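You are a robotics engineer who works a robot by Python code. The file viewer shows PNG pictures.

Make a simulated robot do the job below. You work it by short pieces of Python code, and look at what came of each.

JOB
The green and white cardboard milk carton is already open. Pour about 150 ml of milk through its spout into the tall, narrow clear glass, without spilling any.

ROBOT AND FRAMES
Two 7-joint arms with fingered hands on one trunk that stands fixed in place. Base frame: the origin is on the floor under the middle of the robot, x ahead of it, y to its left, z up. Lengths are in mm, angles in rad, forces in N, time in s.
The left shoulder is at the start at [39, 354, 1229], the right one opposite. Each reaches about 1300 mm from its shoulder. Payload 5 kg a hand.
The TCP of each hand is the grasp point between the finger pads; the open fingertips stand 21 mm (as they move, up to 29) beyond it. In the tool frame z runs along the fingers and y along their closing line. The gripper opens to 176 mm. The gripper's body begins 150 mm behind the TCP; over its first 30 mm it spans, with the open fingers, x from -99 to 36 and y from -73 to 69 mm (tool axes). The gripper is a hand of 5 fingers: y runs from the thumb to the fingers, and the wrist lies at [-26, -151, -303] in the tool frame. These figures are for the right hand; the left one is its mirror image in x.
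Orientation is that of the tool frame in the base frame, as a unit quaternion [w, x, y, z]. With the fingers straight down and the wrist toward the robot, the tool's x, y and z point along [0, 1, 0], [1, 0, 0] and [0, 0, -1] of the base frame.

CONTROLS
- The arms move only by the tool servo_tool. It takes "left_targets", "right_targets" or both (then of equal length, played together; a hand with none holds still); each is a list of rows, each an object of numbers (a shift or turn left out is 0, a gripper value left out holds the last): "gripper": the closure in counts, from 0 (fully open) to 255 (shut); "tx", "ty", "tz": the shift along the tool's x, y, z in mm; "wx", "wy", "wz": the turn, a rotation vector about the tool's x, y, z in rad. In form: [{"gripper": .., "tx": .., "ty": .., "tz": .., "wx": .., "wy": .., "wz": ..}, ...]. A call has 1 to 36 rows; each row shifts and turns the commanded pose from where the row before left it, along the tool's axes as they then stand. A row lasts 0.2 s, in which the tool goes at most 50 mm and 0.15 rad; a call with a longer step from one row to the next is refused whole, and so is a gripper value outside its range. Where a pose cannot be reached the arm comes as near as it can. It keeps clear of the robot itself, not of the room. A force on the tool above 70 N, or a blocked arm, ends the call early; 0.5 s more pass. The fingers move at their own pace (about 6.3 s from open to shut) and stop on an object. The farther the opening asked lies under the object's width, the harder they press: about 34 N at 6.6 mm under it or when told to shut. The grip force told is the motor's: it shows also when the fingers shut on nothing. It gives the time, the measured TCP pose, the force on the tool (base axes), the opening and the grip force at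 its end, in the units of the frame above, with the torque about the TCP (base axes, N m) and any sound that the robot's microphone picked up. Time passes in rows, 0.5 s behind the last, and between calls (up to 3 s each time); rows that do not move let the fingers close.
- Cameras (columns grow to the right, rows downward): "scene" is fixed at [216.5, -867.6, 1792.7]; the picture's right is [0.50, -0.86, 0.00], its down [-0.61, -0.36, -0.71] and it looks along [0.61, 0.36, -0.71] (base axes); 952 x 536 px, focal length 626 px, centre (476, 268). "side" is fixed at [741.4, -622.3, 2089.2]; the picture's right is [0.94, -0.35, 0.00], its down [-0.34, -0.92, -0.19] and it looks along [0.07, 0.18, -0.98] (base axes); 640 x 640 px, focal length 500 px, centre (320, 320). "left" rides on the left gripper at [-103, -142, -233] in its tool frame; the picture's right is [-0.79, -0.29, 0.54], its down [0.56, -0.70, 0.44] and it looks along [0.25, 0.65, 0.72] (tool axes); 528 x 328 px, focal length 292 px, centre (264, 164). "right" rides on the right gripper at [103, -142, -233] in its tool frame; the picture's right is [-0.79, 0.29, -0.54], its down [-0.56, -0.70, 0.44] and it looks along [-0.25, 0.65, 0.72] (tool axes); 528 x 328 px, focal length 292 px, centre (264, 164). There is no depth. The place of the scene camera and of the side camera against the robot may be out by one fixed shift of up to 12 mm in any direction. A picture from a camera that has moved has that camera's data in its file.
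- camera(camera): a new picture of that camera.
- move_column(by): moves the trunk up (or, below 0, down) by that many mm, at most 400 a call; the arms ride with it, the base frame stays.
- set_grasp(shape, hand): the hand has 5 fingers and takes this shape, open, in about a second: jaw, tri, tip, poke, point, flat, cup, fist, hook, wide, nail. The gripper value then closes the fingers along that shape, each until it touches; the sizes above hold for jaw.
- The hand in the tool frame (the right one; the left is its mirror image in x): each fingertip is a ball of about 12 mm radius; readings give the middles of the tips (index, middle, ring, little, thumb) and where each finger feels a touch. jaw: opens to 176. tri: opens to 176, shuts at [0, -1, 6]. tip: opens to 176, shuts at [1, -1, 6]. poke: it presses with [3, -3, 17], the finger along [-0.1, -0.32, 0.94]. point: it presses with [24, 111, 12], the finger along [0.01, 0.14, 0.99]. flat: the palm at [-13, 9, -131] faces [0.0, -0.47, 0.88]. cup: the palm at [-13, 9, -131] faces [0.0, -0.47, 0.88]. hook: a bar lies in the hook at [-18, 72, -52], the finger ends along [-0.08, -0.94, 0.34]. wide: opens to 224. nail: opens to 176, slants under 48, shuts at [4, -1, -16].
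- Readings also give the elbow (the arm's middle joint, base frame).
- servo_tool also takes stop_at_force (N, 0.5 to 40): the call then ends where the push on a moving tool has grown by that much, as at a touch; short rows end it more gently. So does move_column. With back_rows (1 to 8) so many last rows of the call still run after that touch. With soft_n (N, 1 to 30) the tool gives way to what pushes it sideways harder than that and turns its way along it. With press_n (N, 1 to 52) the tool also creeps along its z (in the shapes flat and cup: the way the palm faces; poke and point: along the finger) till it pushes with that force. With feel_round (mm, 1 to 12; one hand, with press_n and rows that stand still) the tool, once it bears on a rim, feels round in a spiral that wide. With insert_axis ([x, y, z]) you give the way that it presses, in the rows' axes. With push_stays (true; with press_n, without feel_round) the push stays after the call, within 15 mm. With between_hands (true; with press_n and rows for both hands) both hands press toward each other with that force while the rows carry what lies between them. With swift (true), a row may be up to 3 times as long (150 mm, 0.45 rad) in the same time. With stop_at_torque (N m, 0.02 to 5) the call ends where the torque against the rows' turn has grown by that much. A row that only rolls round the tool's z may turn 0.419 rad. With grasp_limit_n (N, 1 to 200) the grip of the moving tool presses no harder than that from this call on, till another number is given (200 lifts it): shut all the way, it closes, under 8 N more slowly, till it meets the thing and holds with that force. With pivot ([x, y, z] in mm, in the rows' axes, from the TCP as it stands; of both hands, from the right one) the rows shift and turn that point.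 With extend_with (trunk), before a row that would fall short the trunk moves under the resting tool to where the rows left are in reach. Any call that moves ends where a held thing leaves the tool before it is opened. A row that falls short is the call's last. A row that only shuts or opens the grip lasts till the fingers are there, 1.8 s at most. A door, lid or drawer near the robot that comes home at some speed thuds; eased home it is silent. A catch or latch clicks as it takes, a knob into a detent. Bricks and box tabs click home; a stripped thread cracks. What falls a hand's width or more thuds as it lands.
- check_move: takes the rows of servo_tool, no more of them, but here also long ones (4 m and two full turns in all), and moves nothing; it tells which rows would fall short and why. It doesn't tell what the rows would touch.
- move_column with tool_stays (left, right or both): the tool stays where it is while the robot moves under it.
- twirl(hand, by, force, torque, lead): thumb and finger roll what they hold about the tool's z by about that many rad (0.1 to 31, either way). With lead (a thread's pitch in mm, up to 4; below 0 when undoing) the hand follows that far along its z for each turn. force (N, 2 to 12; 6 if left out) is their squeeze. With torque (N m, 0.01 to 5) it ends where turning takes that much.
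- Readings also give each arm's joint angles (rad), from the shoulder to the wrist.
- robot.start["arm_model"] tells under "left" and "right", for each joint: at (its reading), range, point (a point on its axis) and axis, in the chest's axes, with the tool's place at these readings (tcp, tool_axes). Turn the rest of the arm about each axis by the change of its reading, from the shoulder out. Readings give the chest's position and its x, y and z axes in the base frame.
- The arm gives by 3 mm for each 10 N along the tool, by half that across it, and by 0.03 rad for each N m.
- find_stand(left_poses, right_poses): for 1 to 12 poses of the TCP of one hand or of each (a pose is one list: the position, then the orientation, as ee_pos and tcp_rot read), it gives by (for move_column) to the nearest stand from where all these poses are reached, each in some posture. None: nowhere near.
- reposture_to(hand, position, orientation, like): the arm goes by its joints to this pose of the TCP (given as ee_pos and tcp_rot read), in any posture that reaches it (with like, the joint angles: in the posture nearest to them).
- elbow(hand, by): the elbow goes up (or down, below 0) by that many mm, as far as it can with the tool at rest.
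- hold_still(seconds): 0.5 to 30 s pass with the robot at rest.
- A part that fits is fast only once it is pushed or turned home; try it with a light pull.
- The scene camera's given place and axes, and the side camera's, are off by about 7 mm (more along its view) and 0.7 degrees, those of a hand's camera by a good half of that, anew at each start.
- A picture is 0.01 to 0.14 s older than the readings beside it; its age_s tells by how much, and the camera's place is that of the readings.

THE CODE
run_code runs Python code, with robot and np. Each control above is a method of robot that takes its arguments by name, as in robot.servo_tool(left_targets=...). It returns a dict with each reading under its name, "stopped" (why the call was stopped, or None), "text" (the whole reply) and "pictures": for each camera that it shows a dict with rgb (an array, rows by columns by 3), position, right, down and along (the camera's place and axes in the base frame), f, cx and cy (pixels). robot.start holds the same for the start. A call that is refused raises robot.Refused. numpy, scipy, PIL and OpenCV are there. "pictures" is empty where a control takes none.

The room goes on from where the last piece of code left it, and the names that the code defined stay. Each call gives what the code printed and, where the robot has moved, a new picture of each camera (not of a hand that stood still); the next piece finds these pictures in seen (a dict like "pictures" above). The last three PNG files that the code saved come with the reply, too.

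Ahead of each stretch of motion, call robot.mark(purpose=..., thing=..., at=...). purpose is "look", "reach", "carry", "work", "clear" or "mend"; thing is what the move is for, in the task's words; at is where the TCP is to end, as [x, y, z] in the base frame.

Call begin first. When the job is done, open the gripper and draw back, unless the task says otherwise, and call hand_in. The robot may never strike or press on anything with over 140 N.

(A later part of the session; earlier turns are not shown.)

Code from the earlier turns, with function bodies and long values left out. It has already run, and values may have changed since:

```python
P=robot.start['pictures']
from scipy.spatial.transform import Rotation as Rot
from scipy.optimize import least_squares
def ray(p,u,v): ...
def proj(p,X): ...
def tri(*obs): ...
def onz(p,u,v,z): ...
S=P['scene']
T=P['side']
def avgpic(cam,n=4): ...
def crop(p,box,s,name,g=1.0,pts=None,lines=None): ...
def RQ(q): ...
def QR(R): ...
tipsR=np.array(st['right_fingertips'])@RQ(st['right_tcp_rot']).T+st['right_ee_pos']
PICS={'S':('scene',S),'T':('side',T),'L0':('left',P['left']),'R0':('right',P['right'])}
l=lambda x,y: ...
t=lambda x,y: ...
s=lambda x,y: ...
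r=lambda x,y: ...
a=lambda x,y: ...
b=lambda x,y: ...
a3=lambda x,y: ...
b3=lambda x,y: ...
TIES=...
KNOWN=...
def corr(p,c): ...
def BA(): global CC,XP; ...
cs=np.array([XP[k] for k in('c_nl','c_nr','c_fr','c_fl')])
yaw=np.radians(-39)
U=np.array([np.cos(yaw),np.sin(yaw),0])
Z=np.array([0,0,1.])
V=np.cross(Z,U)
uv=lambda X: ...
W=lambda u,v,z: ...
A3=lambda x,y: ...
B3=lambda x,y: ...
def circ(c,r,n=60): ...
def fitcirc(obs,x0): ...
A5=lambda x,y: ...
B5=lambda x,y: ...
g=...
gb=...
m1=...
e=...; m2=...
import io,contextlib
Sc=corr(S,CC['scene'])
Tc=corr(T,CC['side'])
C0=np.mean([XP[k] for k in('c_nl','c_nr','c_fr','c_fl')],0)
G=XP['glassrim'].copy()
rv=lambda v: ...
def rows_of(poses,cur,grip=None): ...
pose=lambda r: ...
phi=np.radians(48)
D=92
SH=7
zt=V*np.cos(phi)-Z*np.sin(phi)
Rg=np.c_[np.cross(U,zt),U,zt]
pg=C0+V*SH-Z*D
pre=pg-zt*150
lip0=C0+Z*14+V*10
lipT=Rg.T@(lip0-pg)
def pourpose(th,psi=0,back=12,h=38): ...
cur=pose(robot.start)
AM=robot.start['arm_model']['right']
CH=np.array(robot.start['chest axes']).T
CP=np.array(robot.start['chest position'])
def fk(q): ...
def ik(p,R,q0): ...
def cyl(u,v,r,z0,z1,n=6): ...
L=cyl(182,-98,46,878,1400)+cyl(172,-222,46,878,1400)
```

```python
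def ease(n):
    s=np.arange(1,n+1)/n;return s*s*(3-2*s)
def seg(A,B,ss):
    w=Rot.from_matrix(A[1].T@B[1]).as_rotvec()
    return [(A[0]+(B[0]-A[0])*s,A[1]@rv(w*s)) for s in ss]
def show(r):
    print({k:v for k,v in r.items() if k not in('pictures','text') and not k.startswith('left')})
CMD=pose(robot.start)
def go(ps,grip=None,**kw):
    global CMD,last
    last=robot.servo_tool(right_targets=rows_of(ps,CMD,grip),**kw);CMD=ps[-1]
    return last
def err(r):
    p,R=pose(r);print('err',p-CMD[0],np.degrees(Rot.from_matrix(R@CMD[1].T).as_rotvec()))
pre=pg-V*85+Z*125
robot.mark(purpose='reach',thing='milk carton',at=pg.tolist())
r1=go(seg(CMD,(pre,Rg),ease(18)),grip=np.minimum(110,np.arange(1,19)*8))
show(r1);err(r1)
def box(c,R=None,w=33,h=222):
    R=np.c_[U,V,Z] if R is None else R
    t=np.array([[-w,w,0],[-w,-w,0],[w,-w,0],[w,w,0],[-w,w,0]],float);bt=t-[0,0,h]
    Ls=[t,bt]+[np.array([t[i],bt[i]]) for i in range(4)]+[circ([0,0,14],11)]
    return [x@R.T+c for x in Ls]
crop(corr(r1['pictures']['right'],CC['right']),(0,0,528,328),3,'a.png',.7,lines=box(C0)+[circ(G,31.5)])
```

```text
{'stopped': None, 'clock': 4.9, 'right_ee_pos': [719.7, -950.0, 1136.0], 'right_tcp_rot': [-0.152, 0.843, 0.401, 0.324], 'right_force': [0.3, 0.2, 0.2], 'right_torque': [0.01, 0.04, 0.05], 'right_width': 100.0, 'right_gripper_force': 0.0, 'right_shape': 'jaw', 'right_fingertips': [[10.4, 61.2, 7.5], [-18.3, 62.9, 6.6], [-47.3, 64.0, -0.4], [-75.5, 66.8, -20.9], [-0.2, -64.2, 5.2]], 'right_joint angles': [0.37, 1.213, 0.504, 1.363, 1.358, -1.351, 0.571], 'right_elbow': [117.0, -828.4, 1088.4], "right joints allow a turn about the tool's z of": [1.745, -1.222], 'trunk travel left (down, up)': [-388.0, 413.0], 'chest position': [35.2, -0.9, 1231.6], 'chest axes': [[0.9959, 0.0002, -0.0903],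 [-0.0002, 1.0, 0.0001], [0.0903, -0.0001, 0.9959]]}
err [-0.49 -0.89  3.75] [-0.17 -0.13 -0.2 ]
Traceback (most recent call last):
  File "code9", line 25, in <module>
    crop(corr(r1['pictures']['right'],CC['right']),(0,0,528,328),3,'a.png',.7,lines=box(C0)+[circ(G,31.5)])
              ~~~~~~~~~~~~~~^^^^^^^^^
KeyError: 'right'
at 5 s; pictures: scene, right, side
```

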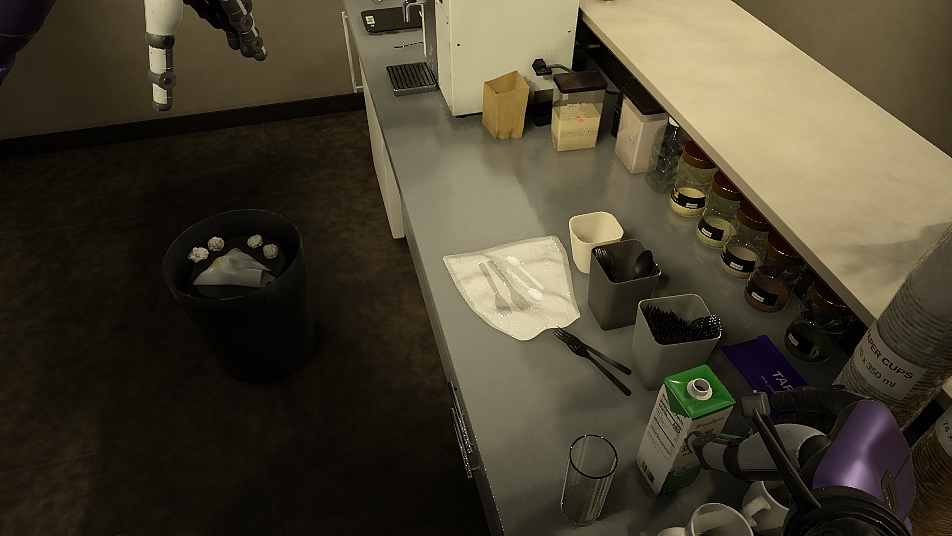

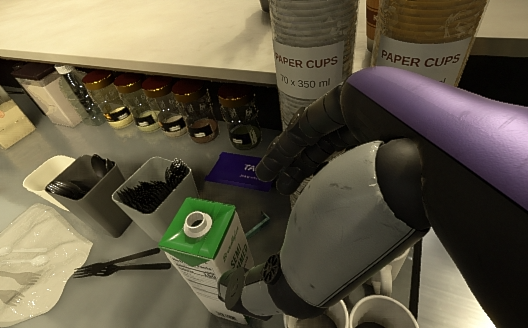

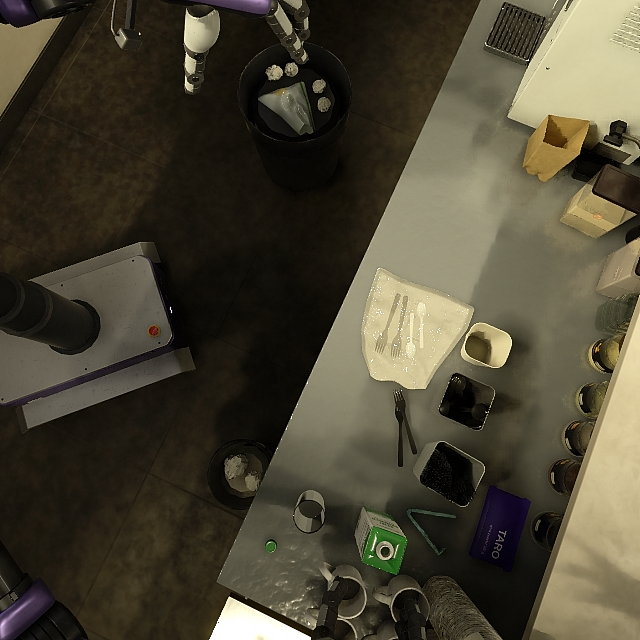

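```python
P1=dict(seen)
h0=robot.hold_still(seconds=3);show(h0);print(h0['text']);err(h0)
p,R=pose(h0);tips1=np.array(h0['right_fingertips'])@R.T+p
for pp,(p_,R_) in((P['right'],pose(robot.start)),(P1['right'],(p,R))):
    print(R_.T@(np.array(pp['position'])-p_),np.round(R_.T@np.array([pp['right'],pp['down'],pp['along']]).T,4).T.tolist())
crop(corr(P1['right'],CC['right']),(60,150,320,328),6,'a.png',.7,lines=box(C0),pts=tips1)
crop(corr(P1['scene'],CC['scene']),(640,350,860,500),6,'b.png',.5,pts=np.r_[tips1,[P1['right']['position']]])
crop(corr(P1['side'],CC['side']),(290,520,460,640),8,'c.png',.5,pts=tips1)
```

```text
{'stopped': None, 'clock': 7.9, 'right_ee_pos': [719.8, -950.1, 1136.2], 'right_tcp_rot': [-0.153, 0.843, 0.402, 0.324], 'right_force': [0.6, -0.5, 0.4], 'right_mean force': [0.02, 0.01, -0.06], 'right_torque': [-0.02, -0.01, 0.04], 'right_width': 100.0, 'right_gripper_force': 0.0, 'right_shape': 'jaw', 'right_fingertips': [[10.4, 61.2, 7.5], [-18.3, 62.9, 6.6], [-47.3, 64.0, -0.4], [-75.5, 66.8, -20.9], [-0.2, -64.2, 5.2]], 'right_joint angles': [0.374, 1.215, 0.501, 1.36, 1.361, -1.353, 0.567], 'right_elbow': [117.0, -828.4, 1088.4], 'trunk travel left (down, up)': [-388.0, 413.0], 'chest position': [35.3, -0.9, 1231.5], 'chest axes': [[0.9959, 0.0002, -0.0905], [-0.0001, 1.0, 0.0002], [0.0905, -0.0002, 0.9959]]}
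clock: 7.9
left_ee_pos: [833.1, -2.6, 1293.8]
left_tcp_rot: [-0.002, 0.706, 0.708, 0.0]
left_force: [0.3, 0.3, -0.7]
left_mean force: [0.05, -0.14, 0.12]
left_torque: [0.01, -0.02, 0.0]
left_width: 175.5
left_gripper_force: 0.0
left_shape: jaw
left_fingertips: [[-10.9, 101.1, 6.2], [19.5, 100.0, 6.7], [48.6, 101.2, 0.2], [75.4, 97.8, -32.0], [-0.5, -100.7, 4.1]]
left_joint angles: [1.689, -0.009, -0.75, 1.344, 0.668, -2.044, 0.846]
left_elbow: [538.1, 328.3, 1275.5]
right_ee_pos: [719.8, -950.1, 1136.2]
right_tcp_rot: [-0.153, 0.843, 0.402, 0.324]
right_force: [0.6, -0.5, 0.4]
right_mean force: [0.02, 0.01, -0.06]
right_torque: [-0.02, -0.01, 0.04]
right_width: 100.0
right_gripper_force: 0.0
right_shape: jaw
right_fingertips: [[10.4, 61.2, 7.5], [-18.3, 62.9, 6.6], [-47.3, 64.0, -0.4], [-75.5, 66.8, -20.9], [-0.2, -64.2, 5.2]]
right_joint angles: [0.374, 1.215, 0.501, 1.36, 1.361, -1.353, 0.567]
right_elbow: [117.0, -828.4, 1088.4]
trunk travel left (down, up): [-388.0, 413.0]
chest position: [35.3, -0.9, 1231.5]
chest axes: [[0.9959, 0.0002, -0.0905], [-0.0001, 1.0, 0.0002], [0.0905, -0.0002, 0.9959]]
err [-0.39 -0.99  3.95] [-0.11 -0.1  -0.07]
[ 104.9 -140.9 -233.4] [[-0.7898, 0.2877, -0.5418], [-0.5582, -0.7032, 0.4404], [-0.2543, 0.6502, 0.7159]]
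[ 103.86 -143.2  -230.83] [[-0.791, 0.2859, -0.5408], [-0.5568, -0.7028, 0.4427], [-0.2536, 0.6513, 0.7152]]
at 8 s; pictures: scene, side, a.png, b.png, c.png
```

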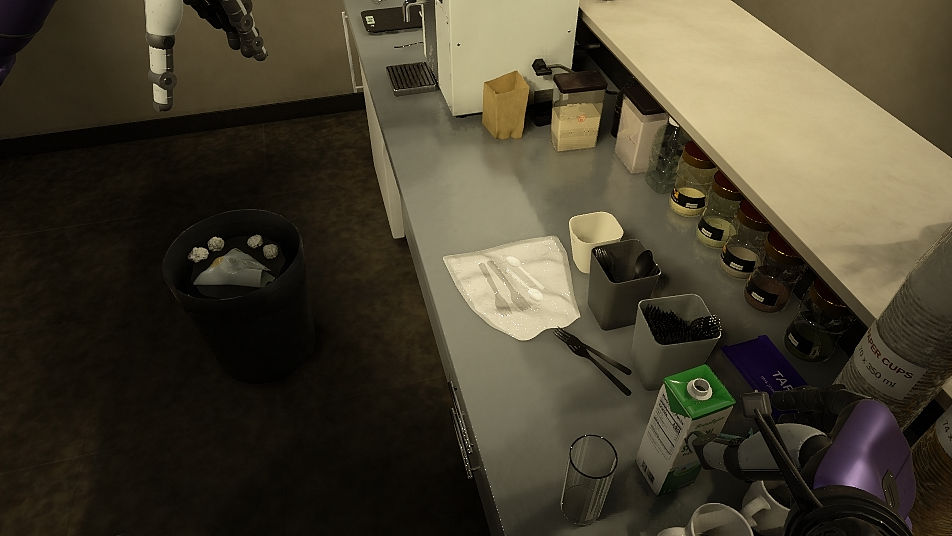

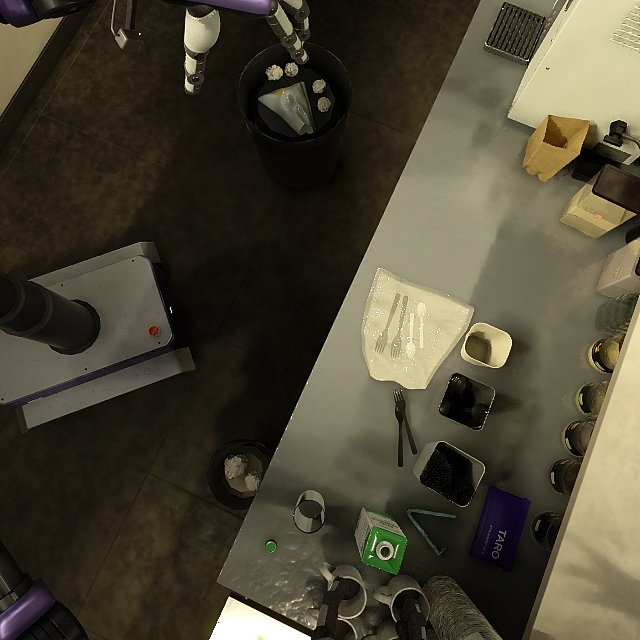

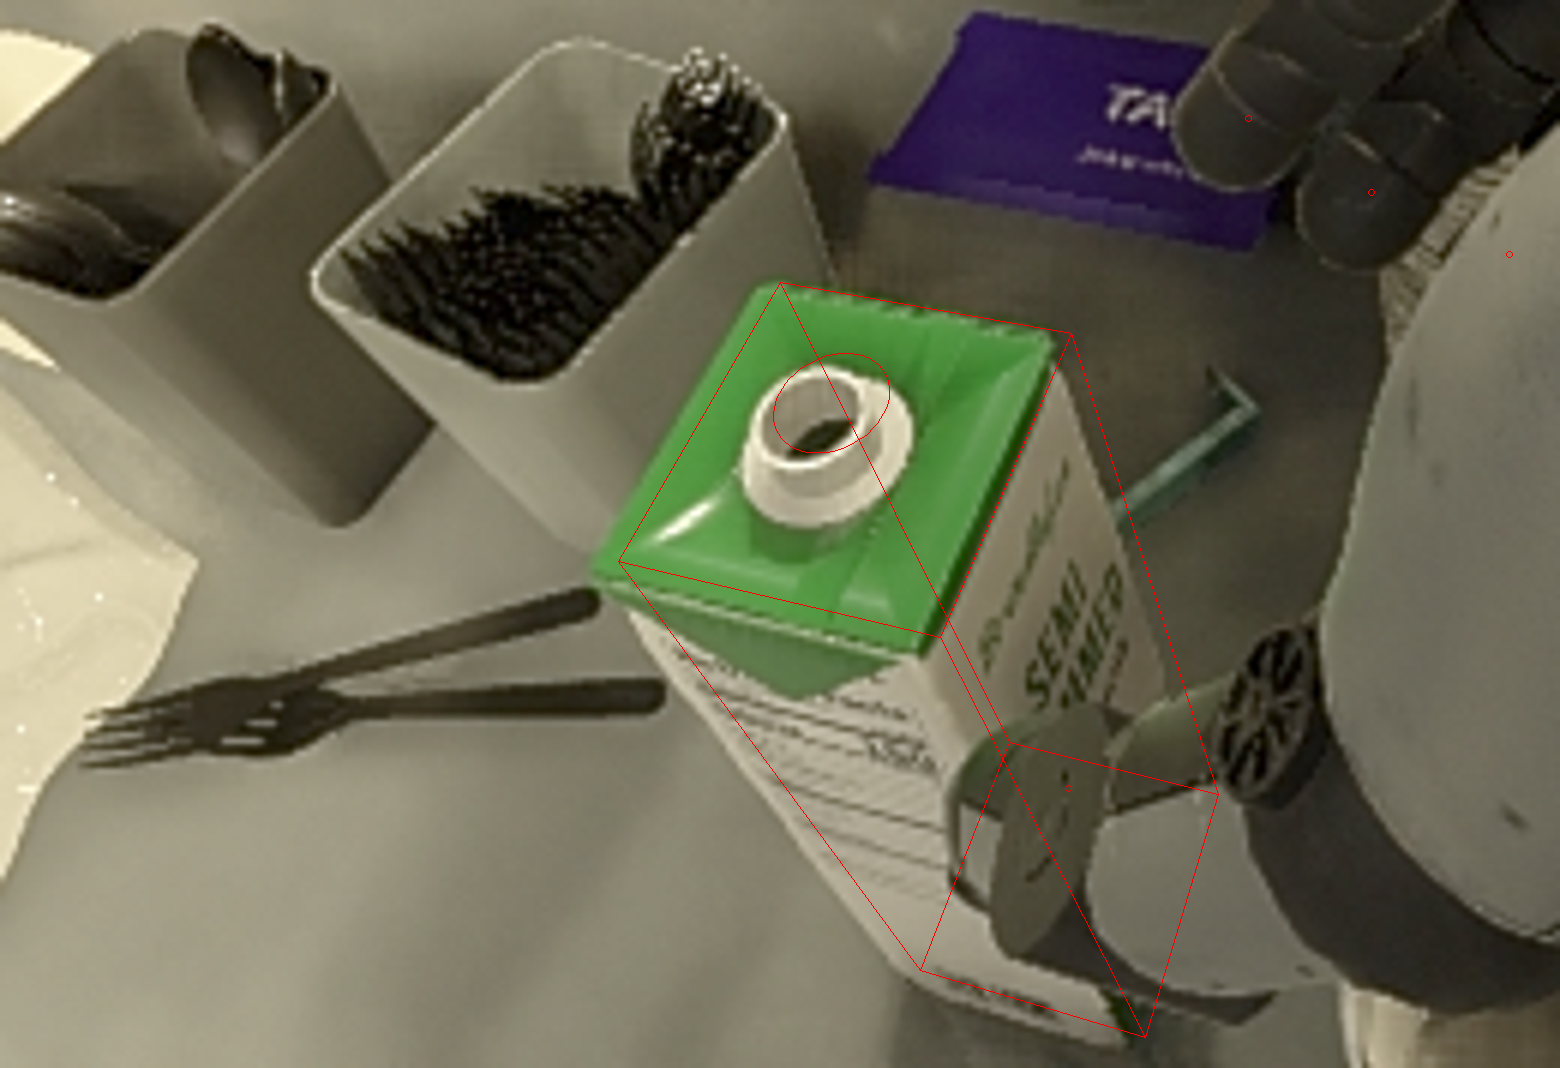

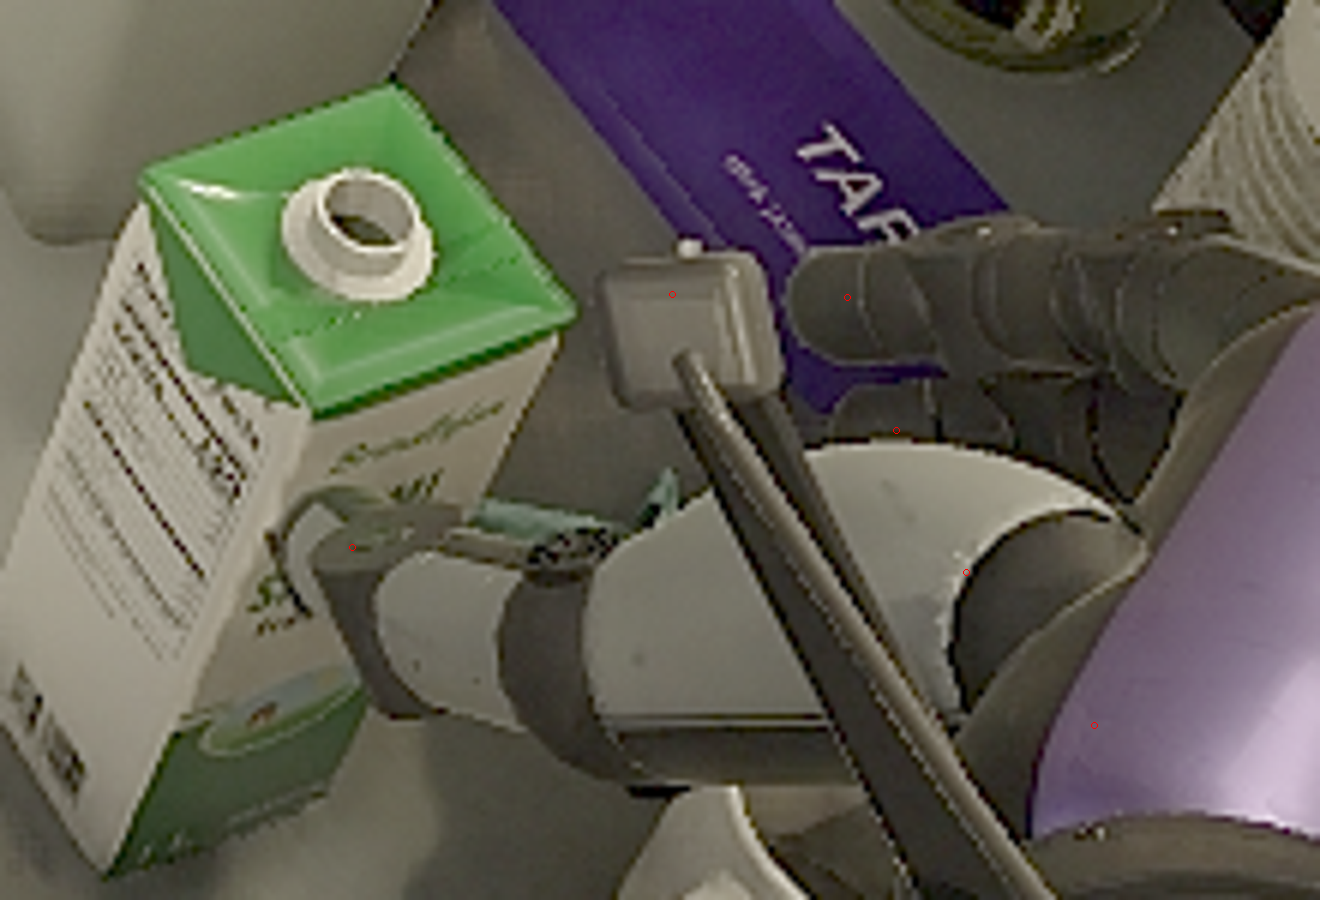

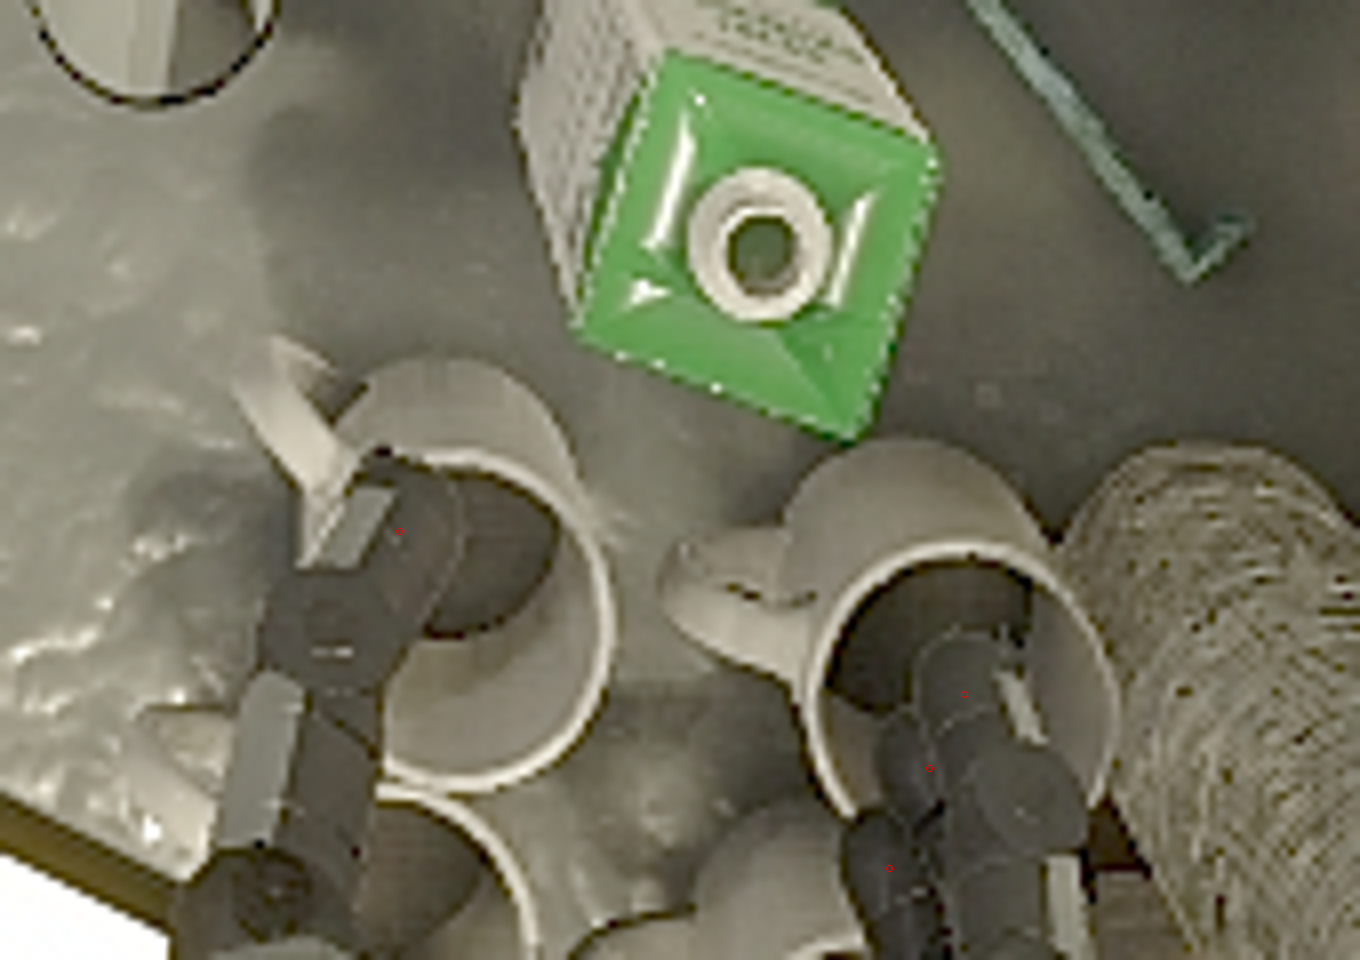

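```python
PICS['R1']=('right',P1['right'])
h=lambda x,y:('R1',60+x/6,150+y/6)
for n,q in dict(spout=(812,414),c_nl=(590,578),c_nr=(921,652),c_fr=(1060,337),c_fl=(762,281),fork1=(649,695),fork2=(585,602),nap2=(198,560)).items(): TIES[n].append(h(*q))
KNOWN+=[(tips1[0],h(1245,122)),(tips1[1],h(1362,205)),(tips1[0],('S',640+843/6,350+305/6)),(tips1[1],('S',640+888/6,350+437/6)),(tips1[0],('T',290+966/8,520+680/8)),(tips1[4],('T',290+408/8,520+520/8)),(tips1[2],('T',290+893/8,520+855/8))]
BA()
Sc=corr(S,CC['scene']);Tc=corr(T,CC['side'])
cs=np.array([XP[k] for k in('c_nl','c_nr','c_fr','c_fl')]);print(uv(cs.mean(0)),uv(XP['spout']))
U_=(cs[2]+cs[3]-cs[0]-cs[1])/2;V_=(cs[0]+cs[3]-cs[1]-cs[2])/2
print(np.linalg.norm(U_),np.linalg.norm(V_),np.degrees(np.arctan2(U_[1],U_[0])),np.degrees(np.arctan2(V_[1],V_[0]))-90)
for s_ in (robot.start,h0): print(fk(s_['right_joint angles'])[0],s_['right_ee_pos'])
```

```text
rms 0.612105795871714 max 3.1711146139899515
scene [-1.47  1.16 -5.61] [0.3  0.25 0.16]
side [-0.75 -1.04  5.  ] [-0.27  0.04  0.22]
left [ -1.93   1.57 -12.68] [ 0.04 -0.16 -0.46]
right [0.85 4.18 4.47] [-0.36 -0.13 -0.09]
spout [ 766.91 -887.87 1116.8 ] [1.41 0.73 1.94]
c_nl [ 762.04 -841.96 1103.72] [1.42 0.76 2.  ]
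c_nr [ 721.3  -892.88 1102.71] [1.43 0.74 2.25]
c_fr [ 772.33 -934.73 1104.19] [1.47 0.76 2.05]
c_fl [ 813.66 -884.35 1104.5 ] [2.09 0.8  2.48]
base_nl [ 762.86 -843.75  886.58] [1.78 0.96 3.21]
glassrim [ 651.85 -797.71 1029.71] [1.37 0.81 2.55]
glassbot [ 651.84 -797.85  884.69] [1.47 0.86 3.17]
fork1 [ 877.32 -789.43  884.4 ] [1.98 0.89 2.5 ]
fork2 [ 918.28 -775.36  885.44] [2.11 0.95 2.84]
nap1 [1007.24 -331.24  882.03] [2.9  1.75 3.67]
nap2 [ 999.93 -649.68  880.37] [2.32 1.1  2.8 ]
nap3 [1187.73 -511.08  882.1 ] [3.2  1.44 3.75]
bag1 [1496.92 -155.56 1010.52] [4.81 2.49 3.82]
bag2 [1571.68 -208.72 1022.77] [5.31 2.42 3.96]
bag3 [1511.09 -275.63 1023.88] [4.82 2.23 3.85]
bag4 [1450.4  -214.7  1015.84] [4.46 2.21 3.64]
screw [1479.66  -90.23 1102.42] [4.59 2.63 3.4 ]
mach [1470.05  -75.39  901.74] [5.15 3.01 4.61]
box [1484.35 -378.96  882.99] [4.98 2.01 4.62]
box2 [1545.54 -454.43  887.51] [5.43 2.01 4.63]
cup [1146.32 -607.56  979.94] [2.56 1.1  2.74]
tray [1504.98  142.52  898.87] [6.4  5.08 5.73]
[  -1.52   -1.21 1103.78] [  -2.23   -1.01 1116.8 ]
66.40674780156823 65.19262021294865 -39.37474306535783 -39.01343486202547
[ 424.06 -605.49 1269.56] [443.3, -605.2, 1261.2]
[ 701.09 -949.99 1146.18] [719.8, -950.1, 1136.2]
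at 8 s; pictures: none, as the robot has not moved
```

```python
C0=cs.mean(0);G=XP['glassrim'].copy()
pg=C0+V*9-Z*96
robot.mark(purpose='reach',thing='milk carton',at=pg.tolist())
ps=seg(CMD,(pg,Rg),ease(10))
r2=go(ps+[ps[-1]],grip=list(np.linspace(110,130,10))+[185])
show(r2);err(r2)
```

```text
{'stopped': None, 'clock': 11.4, 'right_ee_pos': [772.7, -880.8, 1008.1], 'right_tcp_rot': [-0.151, 0.842, 0.404, 0.324], 'right_force': [0.4, 0.0, -0.3], 'right_torque': [-0.11, -0.18, 0.03], 'right_width': 57.6, 'right_gripper_force': 34.3, 'right_shape': 'jaw', 'right_fingertips': [[9.8, 42.3, 7.5], [-18.9, 42.8, 6.9], [-47.5, 38.9, 0.3], [-75.0, 40.5, -20.5], [0.7, -43.7, 5.1]], 'right_touch': [[8.6, 32.3, 6.4], [-19.2, 33.5, 7.4], [-42.8, 31.5, 5.4], None, [0.2, -33.7, 4.8]], 'right_joint angles': [0.284, 1.058, 0.435, 1.484, 1.243, -1.197, 0.627], 'right_elbow': [119.6, -797.1, 1010.5], "right joints allow a turn about the tool's z of": [2.094, -1.396], 'trunk travel left (down, up)': [-388.0, 413.0], 'chest position': [35.4, -0.9, 1231.5], 'chest axes': [[0.9959, 0.0001, -0.0905], [-0.0001, 1.0, 0.0002], [0.0905, -0.0002, 0.9959]]}
err [-0.3   0.69  0.32] [-0.36 -0.26  0.1 ]
at 11 s; pictures: scene, right, side
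```

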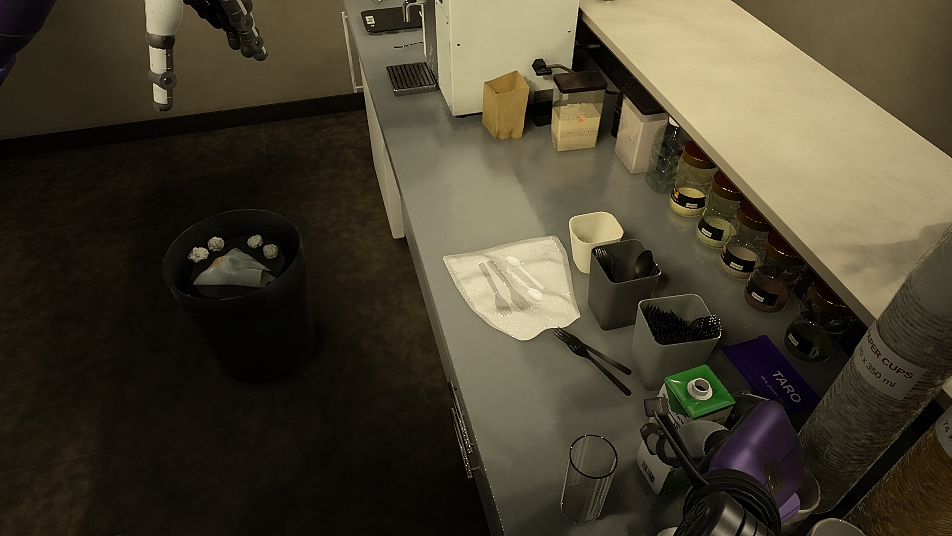

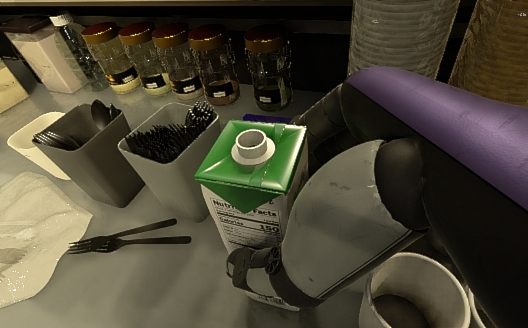

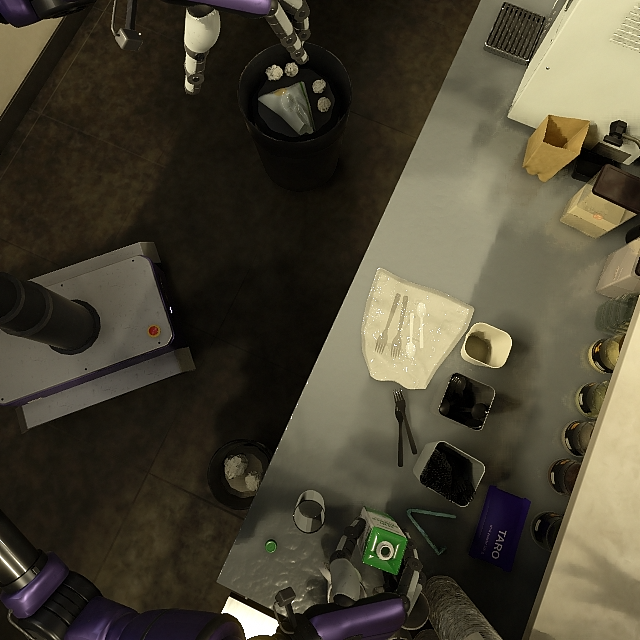

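```python
P2=dict(seen)
robot.mark(purpose='carry',thing='milk carton',at=pourpose(65)[0].tolist())
up=pg+Z*125
r3=go(seg(CMD,(up,Rg),ease(8)))
h1=robot.hold_still(seconds=4);show(h1);err(h1)
P3={'right':robot.camera(camera='right')['pictures']['right']}
crop(corr(P2['right'],CC['right']),(170,100,330,240),8,'a.png',.7,lines=box(C0))
crop(corr(P3['right'],CC['right']),(170,100,330,240),8,'b.png',.7,lines=box(C0+Z*125))
```

```text
{'stopped': None, 'clock': 17.5, 'right_ee_pos': [773.5, -880.2, 1133.1], 'right_tcp_rot': [-0.153, 0.842, 0.403, 0.324], 'right_force': [0.3, 0.2, -7.1], 'right_mean force': [-0.16, -0.06, -6.95], 'right_torque': [0.02, -0.04, 0.03], 'right_width': 57.1, 'right_gripper_force': 33.7, 'right_shape': 'jaw', 'right_fingertips': [[9.8, 42.3, 7.5], [-19.8, 43.5, 6.1], [-48.4, 38.2, -0.2], [-75.0, 40.5, -20.5], [0.7, -43.7, 5.1]], 'right_touch': [[9.5, 33.4, 5.5], [-19.4, 33.1, 6.9], [-43.0, 31.2, 4.8], None, [0.1, -33.8, 4.9]], 'right_joint angles': [0.492, 1.196, 0.314, 1.452, 1.306, -1.304, 0.71], 'right_elbow': [137.8, -823.8, 1087.6], 'trunk travel left (down, up)': [-388.0, 413.0], 'chest position': [37.2, -0.8, 1230.9], 'chest axes': [[0.9959, 0.0001, -0.0909], [0.0, 1.0, 0.0005], [0.0909, -0.0005, 0.9959]]}
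err [0.5  1.29 0.32] [-0.13 -0.15  0.08]
at 17 s; pictures: scene, right, side, a.png, b.png
```

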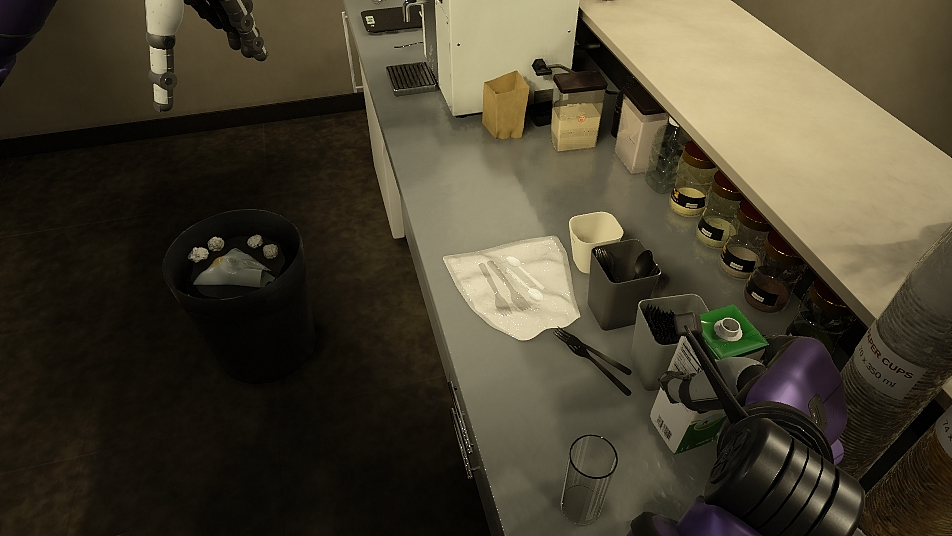

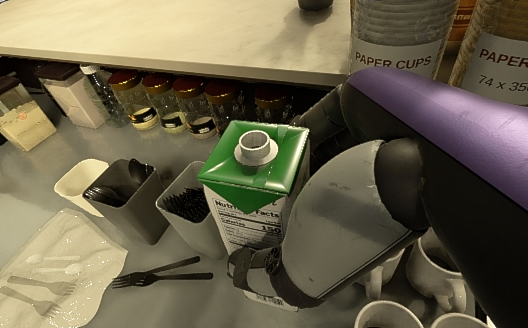

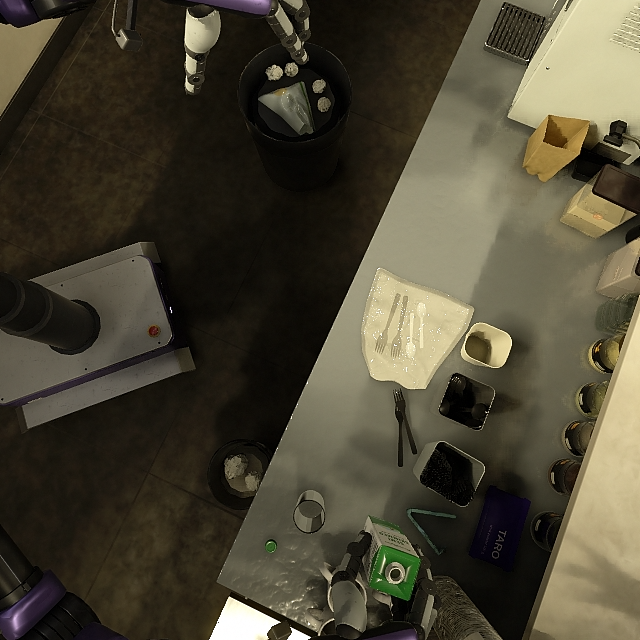

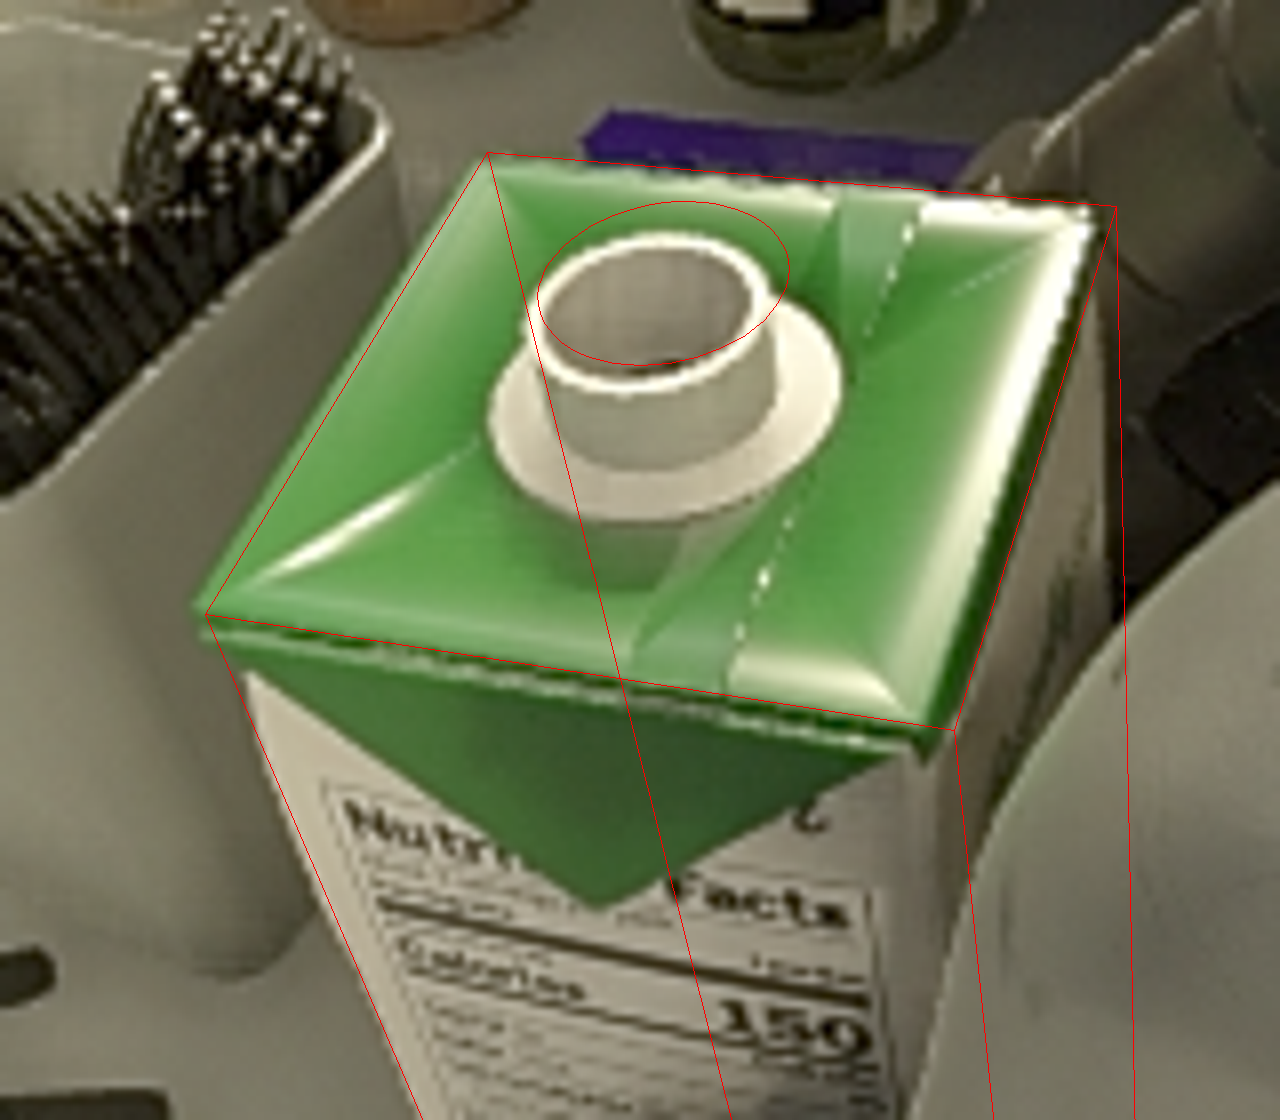

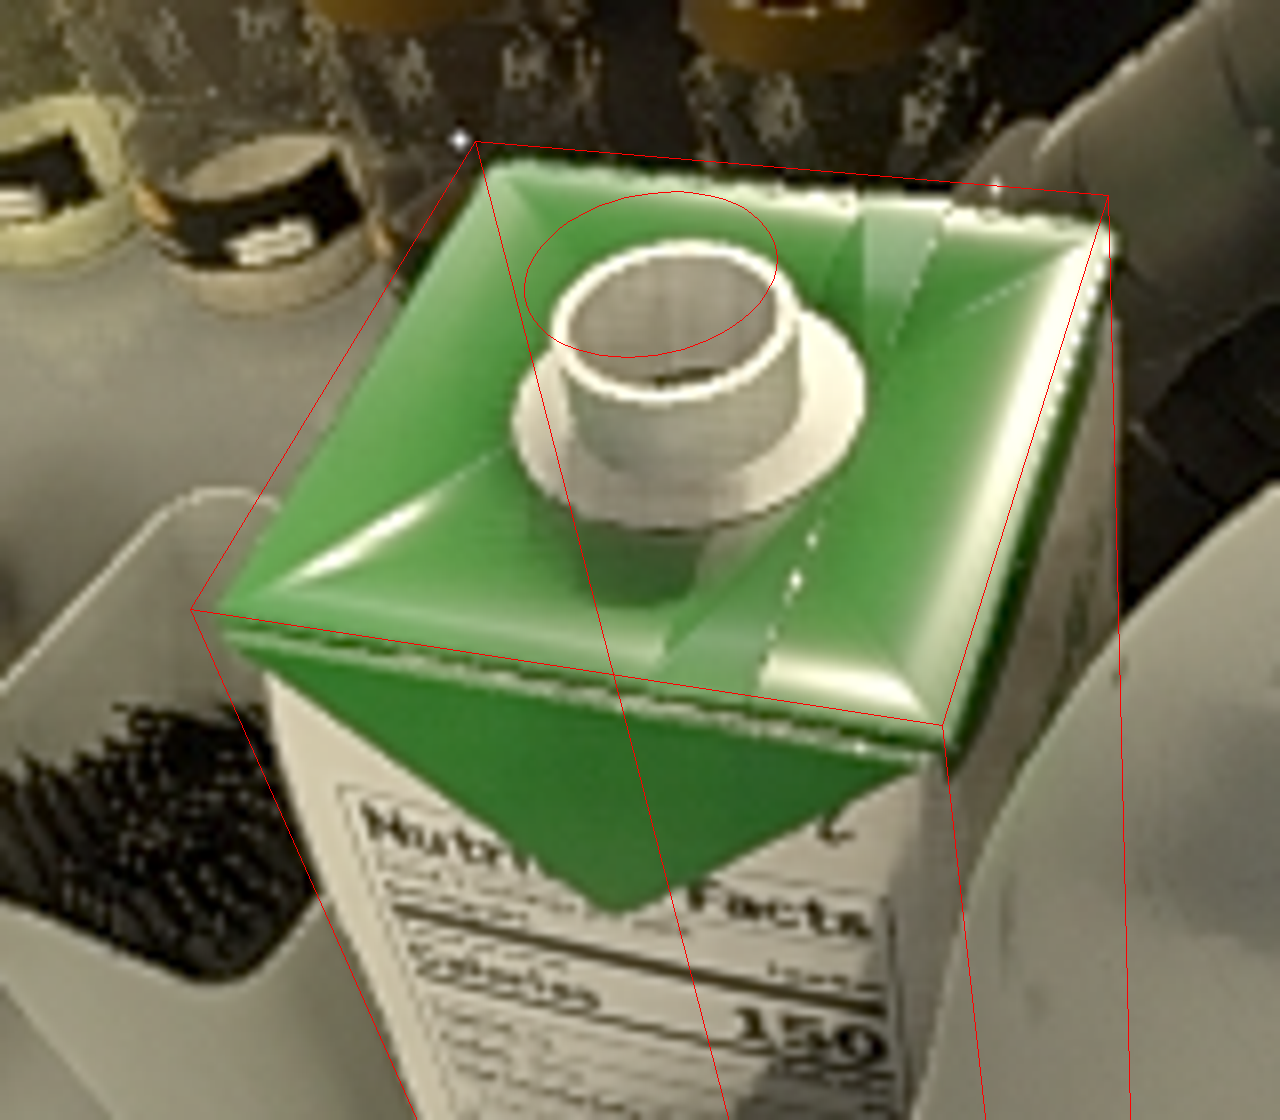

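```python
from scipy.interpolate import PchipInterpolator
RcT=Rg.T@rv(U*np.radians(1.2))@np.c_[U,V,Z]      # carton axes in tool
cT=Rg.T@(C0-V*2.0-Z*0.5-pg)                      # top middle in tool
lipT=cT+RcT@[0,10,12.5]
Sc=corr(S,CC['scene']);Tc=corr(T,CC['side'])
g,e=fitcirc([A5(202,570),A5(300,475),A5(436,595),A5(340,690),A5(240,655),A5(405,518),B5(217,280),B5(295,200),B5(375,280),B5(296,365)],[659,-800,1027,33]);print('glass rim',g,e)
m1,e=fitcirc([A5(810,920),A5(930,820),A5(1105,950),A5(1040,865),A5(840,855),B5(393,690),B5(485,587),B5(581,690),B5(487,790)],[670,-980,985,42]);print('mug1',uv(m1[:3]),m1[3],e)
hd1=onz(*B5(362,528),955);hd3=onz(*B5(282,762),955);m3=onz(*B5(438,890),978);cap=onz(*B5(104,430),895)
print(uv(hd1),uv(hd3),uv(m3),uv(cap))
OBS={'glass':(G,33,1031),'mug1':(m1,42,980),'mug3':(m3,42,980),'hd1':(hd1*.85+m1[:3]*.15,14,970),'hd3':(hd3*.85+m3*.15,14,970),'cap':(cap,15,900),'counter':(C0,2000,884)}
gx=np.linspace(-33,33,9);CP_=np.array([[x,y,z] for x in gx for y in gx for z in np.linspace(-221,0,40) if abs(x)==33 or abs(y)==33 or z==-221])
def clear(p,R):
    X=(CP_@RcT.T+cT)@R.T+p;o={}
    for n,(c,r_,zt_) in OBS.items():
        o[n]=int(np.hypot(np.maximum(0,np.linalg.norm(X[:,:2]-c[:2],axis=1)-r_),np.maximum(0,X[:,2]-zt_)).min())
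    return o
def pourpose(th,back=10,h=None,cl=9,du=0):
    t=np.radians(th)
    if h is None: h=(23+cl+(33-back)*np.cos(t))/np.sin(t)
    R=rv(-U*t)@Rg
    return G-V*back+U*du+Z*h-R@lipT,R
e60=uv(pourpose(60,cl=16)[0]);print(e60)
K=np.array([[*uv(CMD[0]),0],[-60,-38,1140,10],[-135,-80,1118,30],[e60[0],-96,1075,47],[*e60,60]])
sp=PchipInterpolator([0,.25,.55,.8,1],K)
path=[(W(*k[:3]),rv(-U*np.radians(k[3]))@Rg) for k in sp(ease(24))]
for (p,R),k in zip(path,sp(ease(24))): print(k,uv(p+R@lipT),clear(p,R))
print(robot.check_move(right_targets=rows_of(path+[pourpose(t) for t in(65,70,75,80,85,90,95)],CMD))['text'])
```

```text
glass rim [ 651.93 -797.24 1031.14   31.34] 0.7371557957824599
mug1 [ -21.7  -135.38  976.92] 38.30144645794339 0.5367197909294816
[-86.94 -99.62 955.  ] [ -90.09 -195.56  955.  ] [ -17.58 -212.56  978.  ] [-203.47 -112.7   895.  ]
[-146.87 -105.21 1032.82]
[  -1.19    7.94 1133.16    0.14] [  -1.19    6.94 1241.37] {'glass': 79, 'mug1': 67, 'mug3': 141, 'hd1': 80, 'hd3': 162, 'cap': 203, 'counter': 123}
[  -4.64    4.9  1134.17    0.57] [  -4.64    4.71 1242.38] {'glass': 76, 'mug1': 64, 'mug3': 137, 'hd1': 76, 'hd3': 158, 'cap': 199, 'counter': 124}
[ -10.15    0.12 1135.57    1.3 ] [ -10.15    1.31 1243.78] {'glass': 70, 'mug1': 59, 'mug3': 131, 'hd1': 70, 'hd3': 151, 'cap': 194, 'counter': 126}
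[ -17.54   -6.14 1137.07    2.37] [ -17.54   -2.93 1245.24] {'glass': 63, 'mug1': 53, 'mug3': 124, 'hd1': 63, 'hd3': 142, 'cap': 187, 'counter': 127}
[ -26.62  -13.57 1138.4     3.8 ] [ -26.62   -7.65 1246.46] {'glass': 54, 'mug1': 47, 'mug3': 114, 'hd1': 56, 'hd3': 132, 'cap': 179, 'counter': 128}
[ -37.23  -21.84 1139.37    5.63] [ -37.23  -12.48 1247.18] {'glass': 43, 'mug1': 42, 'mug3': 104, 'hd1': 51, 'hd3': 120, 'cap': 170, 'counter': 128}
[ -49.17  -30.6  1139.89    7.86] [ -49.17  -17.06 1247.25] {'glass': 33, 'mug1': 40, 'mug3': 92, 'hd1': 50, 'hd3': 109, 'cap': 162, 'counter': 128}
[ -62.32  -39.5  1139.97   10.47] [ -62.32  -21.08 1246.6 ] {'glass': 27, 'mug1': 41, 'mug3': 82, 'hd1': 50, 'hd3': 98, 'cap': 154, 'counter': 128}
[ -78.36  -48.76 1138.43   13.73] [ -78.36  -24.3  1243.85] {'glass': 24, 'mug1': 40, 'mug3': 73, 'hd1': 48, 'hd3': 86, 'cap': 143, 'counter': 126}
[ -96.6   -58.19 1134.8    17.67] [ -96.6   -26.56 1238.29] {'glass': 29, 'mug1': 38, 'mug3': 67, 'hd1': 42, 'hd3': 75, 'cap': 128, 'counter': 123}
[-114.32  -67.16 1129.52   22.03] [-114.32  -27.75 1230.3 ] {'glass': 40, 'mug1': 38, 'mug3': 66, 'hd1': 33, 'hd3': 66, 'cap': 113, 'counter': 119}
[-128.43  -74.99 1123.24   26.52] [-128.43  -27.8  1220.63] {'glass': 51, 'mug1': 41, 'mug3': 68, 'hd1': 30, 'hd3': 61, 'cap': 103, 'counter': 115}
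[-135.96  -81.05 1116.64   30.83] [-135.96  -26.68 1210.2 ] {'glass': 58, 'mug1': 43, 'mug3': 68, 'hd1': 30, 'hd3': 56, 'cap': 98, 'counter': 111}
[-140.36  -85.73 1108.07   35.02] [-140.36  -24.67 1197.41] {'glass': 60, 'mug1': 44, 'mug3': 66, 'hd1': 35, 'hd3': 49, 'cap': 93, 'counter': 106}
[-143.81  -89.57 1097.59   39.12] [-143.81  -22.28 1182.34] {'glass': 59, 'mug1': 48, 'mug3': 63, 'hd1': 41, 'hd3': 42, 'cap': 88, 'counter': 100}
[-146.03  -92.82 1086.55   43.02] [-146.03  -19.93 1166.52] {'glass': 56, 'mug1': 50, 'mug3': 60, 'hd1': 45, 'hd3': 34, 'cap': 85, 'counter': 93}
[-146.87  -95.7  1076.07   46.63] [-146.87  -17.91 1151.29] {'glass': 50, 'mug1': 52, 'mug3': 58, 'hd1': 46, 'hd3': 28, 'cap': 84, 'counter': 87}
[-146.87  -98.27 1066.46   49.89] [-146.87  -16.32 1137.13] {'glass': 44, 'mug1': 52, 'mug3': 56, 'hd1': 46, 'hd3': 23, 'cap': 84, 'counter': 81}
[-146.87 -100.42 1057.41   52.78] [-146.87  -15.01 1123.87] {'glass': 37, 'mug1': 51, 'mug3': 55, 'hd1': 44, 'hd3': 21, 'cap': 84, 'counter': 76}
[-146.87 -102.16 1049.31   55.25] [-146.87  -13.97 1112.03] {'glass': 30, 'mug1': 51, 'mug3': 54, 'hd1': 42, 'hd3': 20, 'cap': 84, 'counter': 72}
[-146.87 -103.49 1042.49   57.25] [-146.87  -13.17 1102.09] {'glass': 23, 'mug1': 50, 'mug3': 54, 'hd1': 39, 'hd3': 20, 'cap': 83, 'counter': 68}
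[-146.87 -104.44 1037.28   58.74] [-146.87  -12.6  1094.51] {'glass': 18, 'mug1': 50, 'mug3': 54, 'hd1': 37, 'hd3': 20, 'cap': 81, 'counter': 65}
[-146.87 -105.01 1033.97   59.68] [-146.87  -12.25 1089.69] {'glass': 15, 'mug1': 50, 'mug3': 54, 'hd1': 36, 'hd3': 20, 'cap': 80, 'counter': 64}
[-146.87 -105.21 1032.82   60.  ] [-146.87  -12.13 1088.02] {'glass': 14, 'mug1': 50, 'mug3': 54, 'hd1': 35, 'hd3': 20, 'cap': 80, 'counter': 63}
every row is in reach
right fingertips at the last pose, as now bent (base frame): [[610.0, -916.0, 1057.0], [600.0, -930.0, 1080.0], [588.0, -936.0, 1109.0], [590.0, -937.0, 1142.0], [540.0, -865.0, 1066.0]]
at 17 s; pictures: scene, side
```

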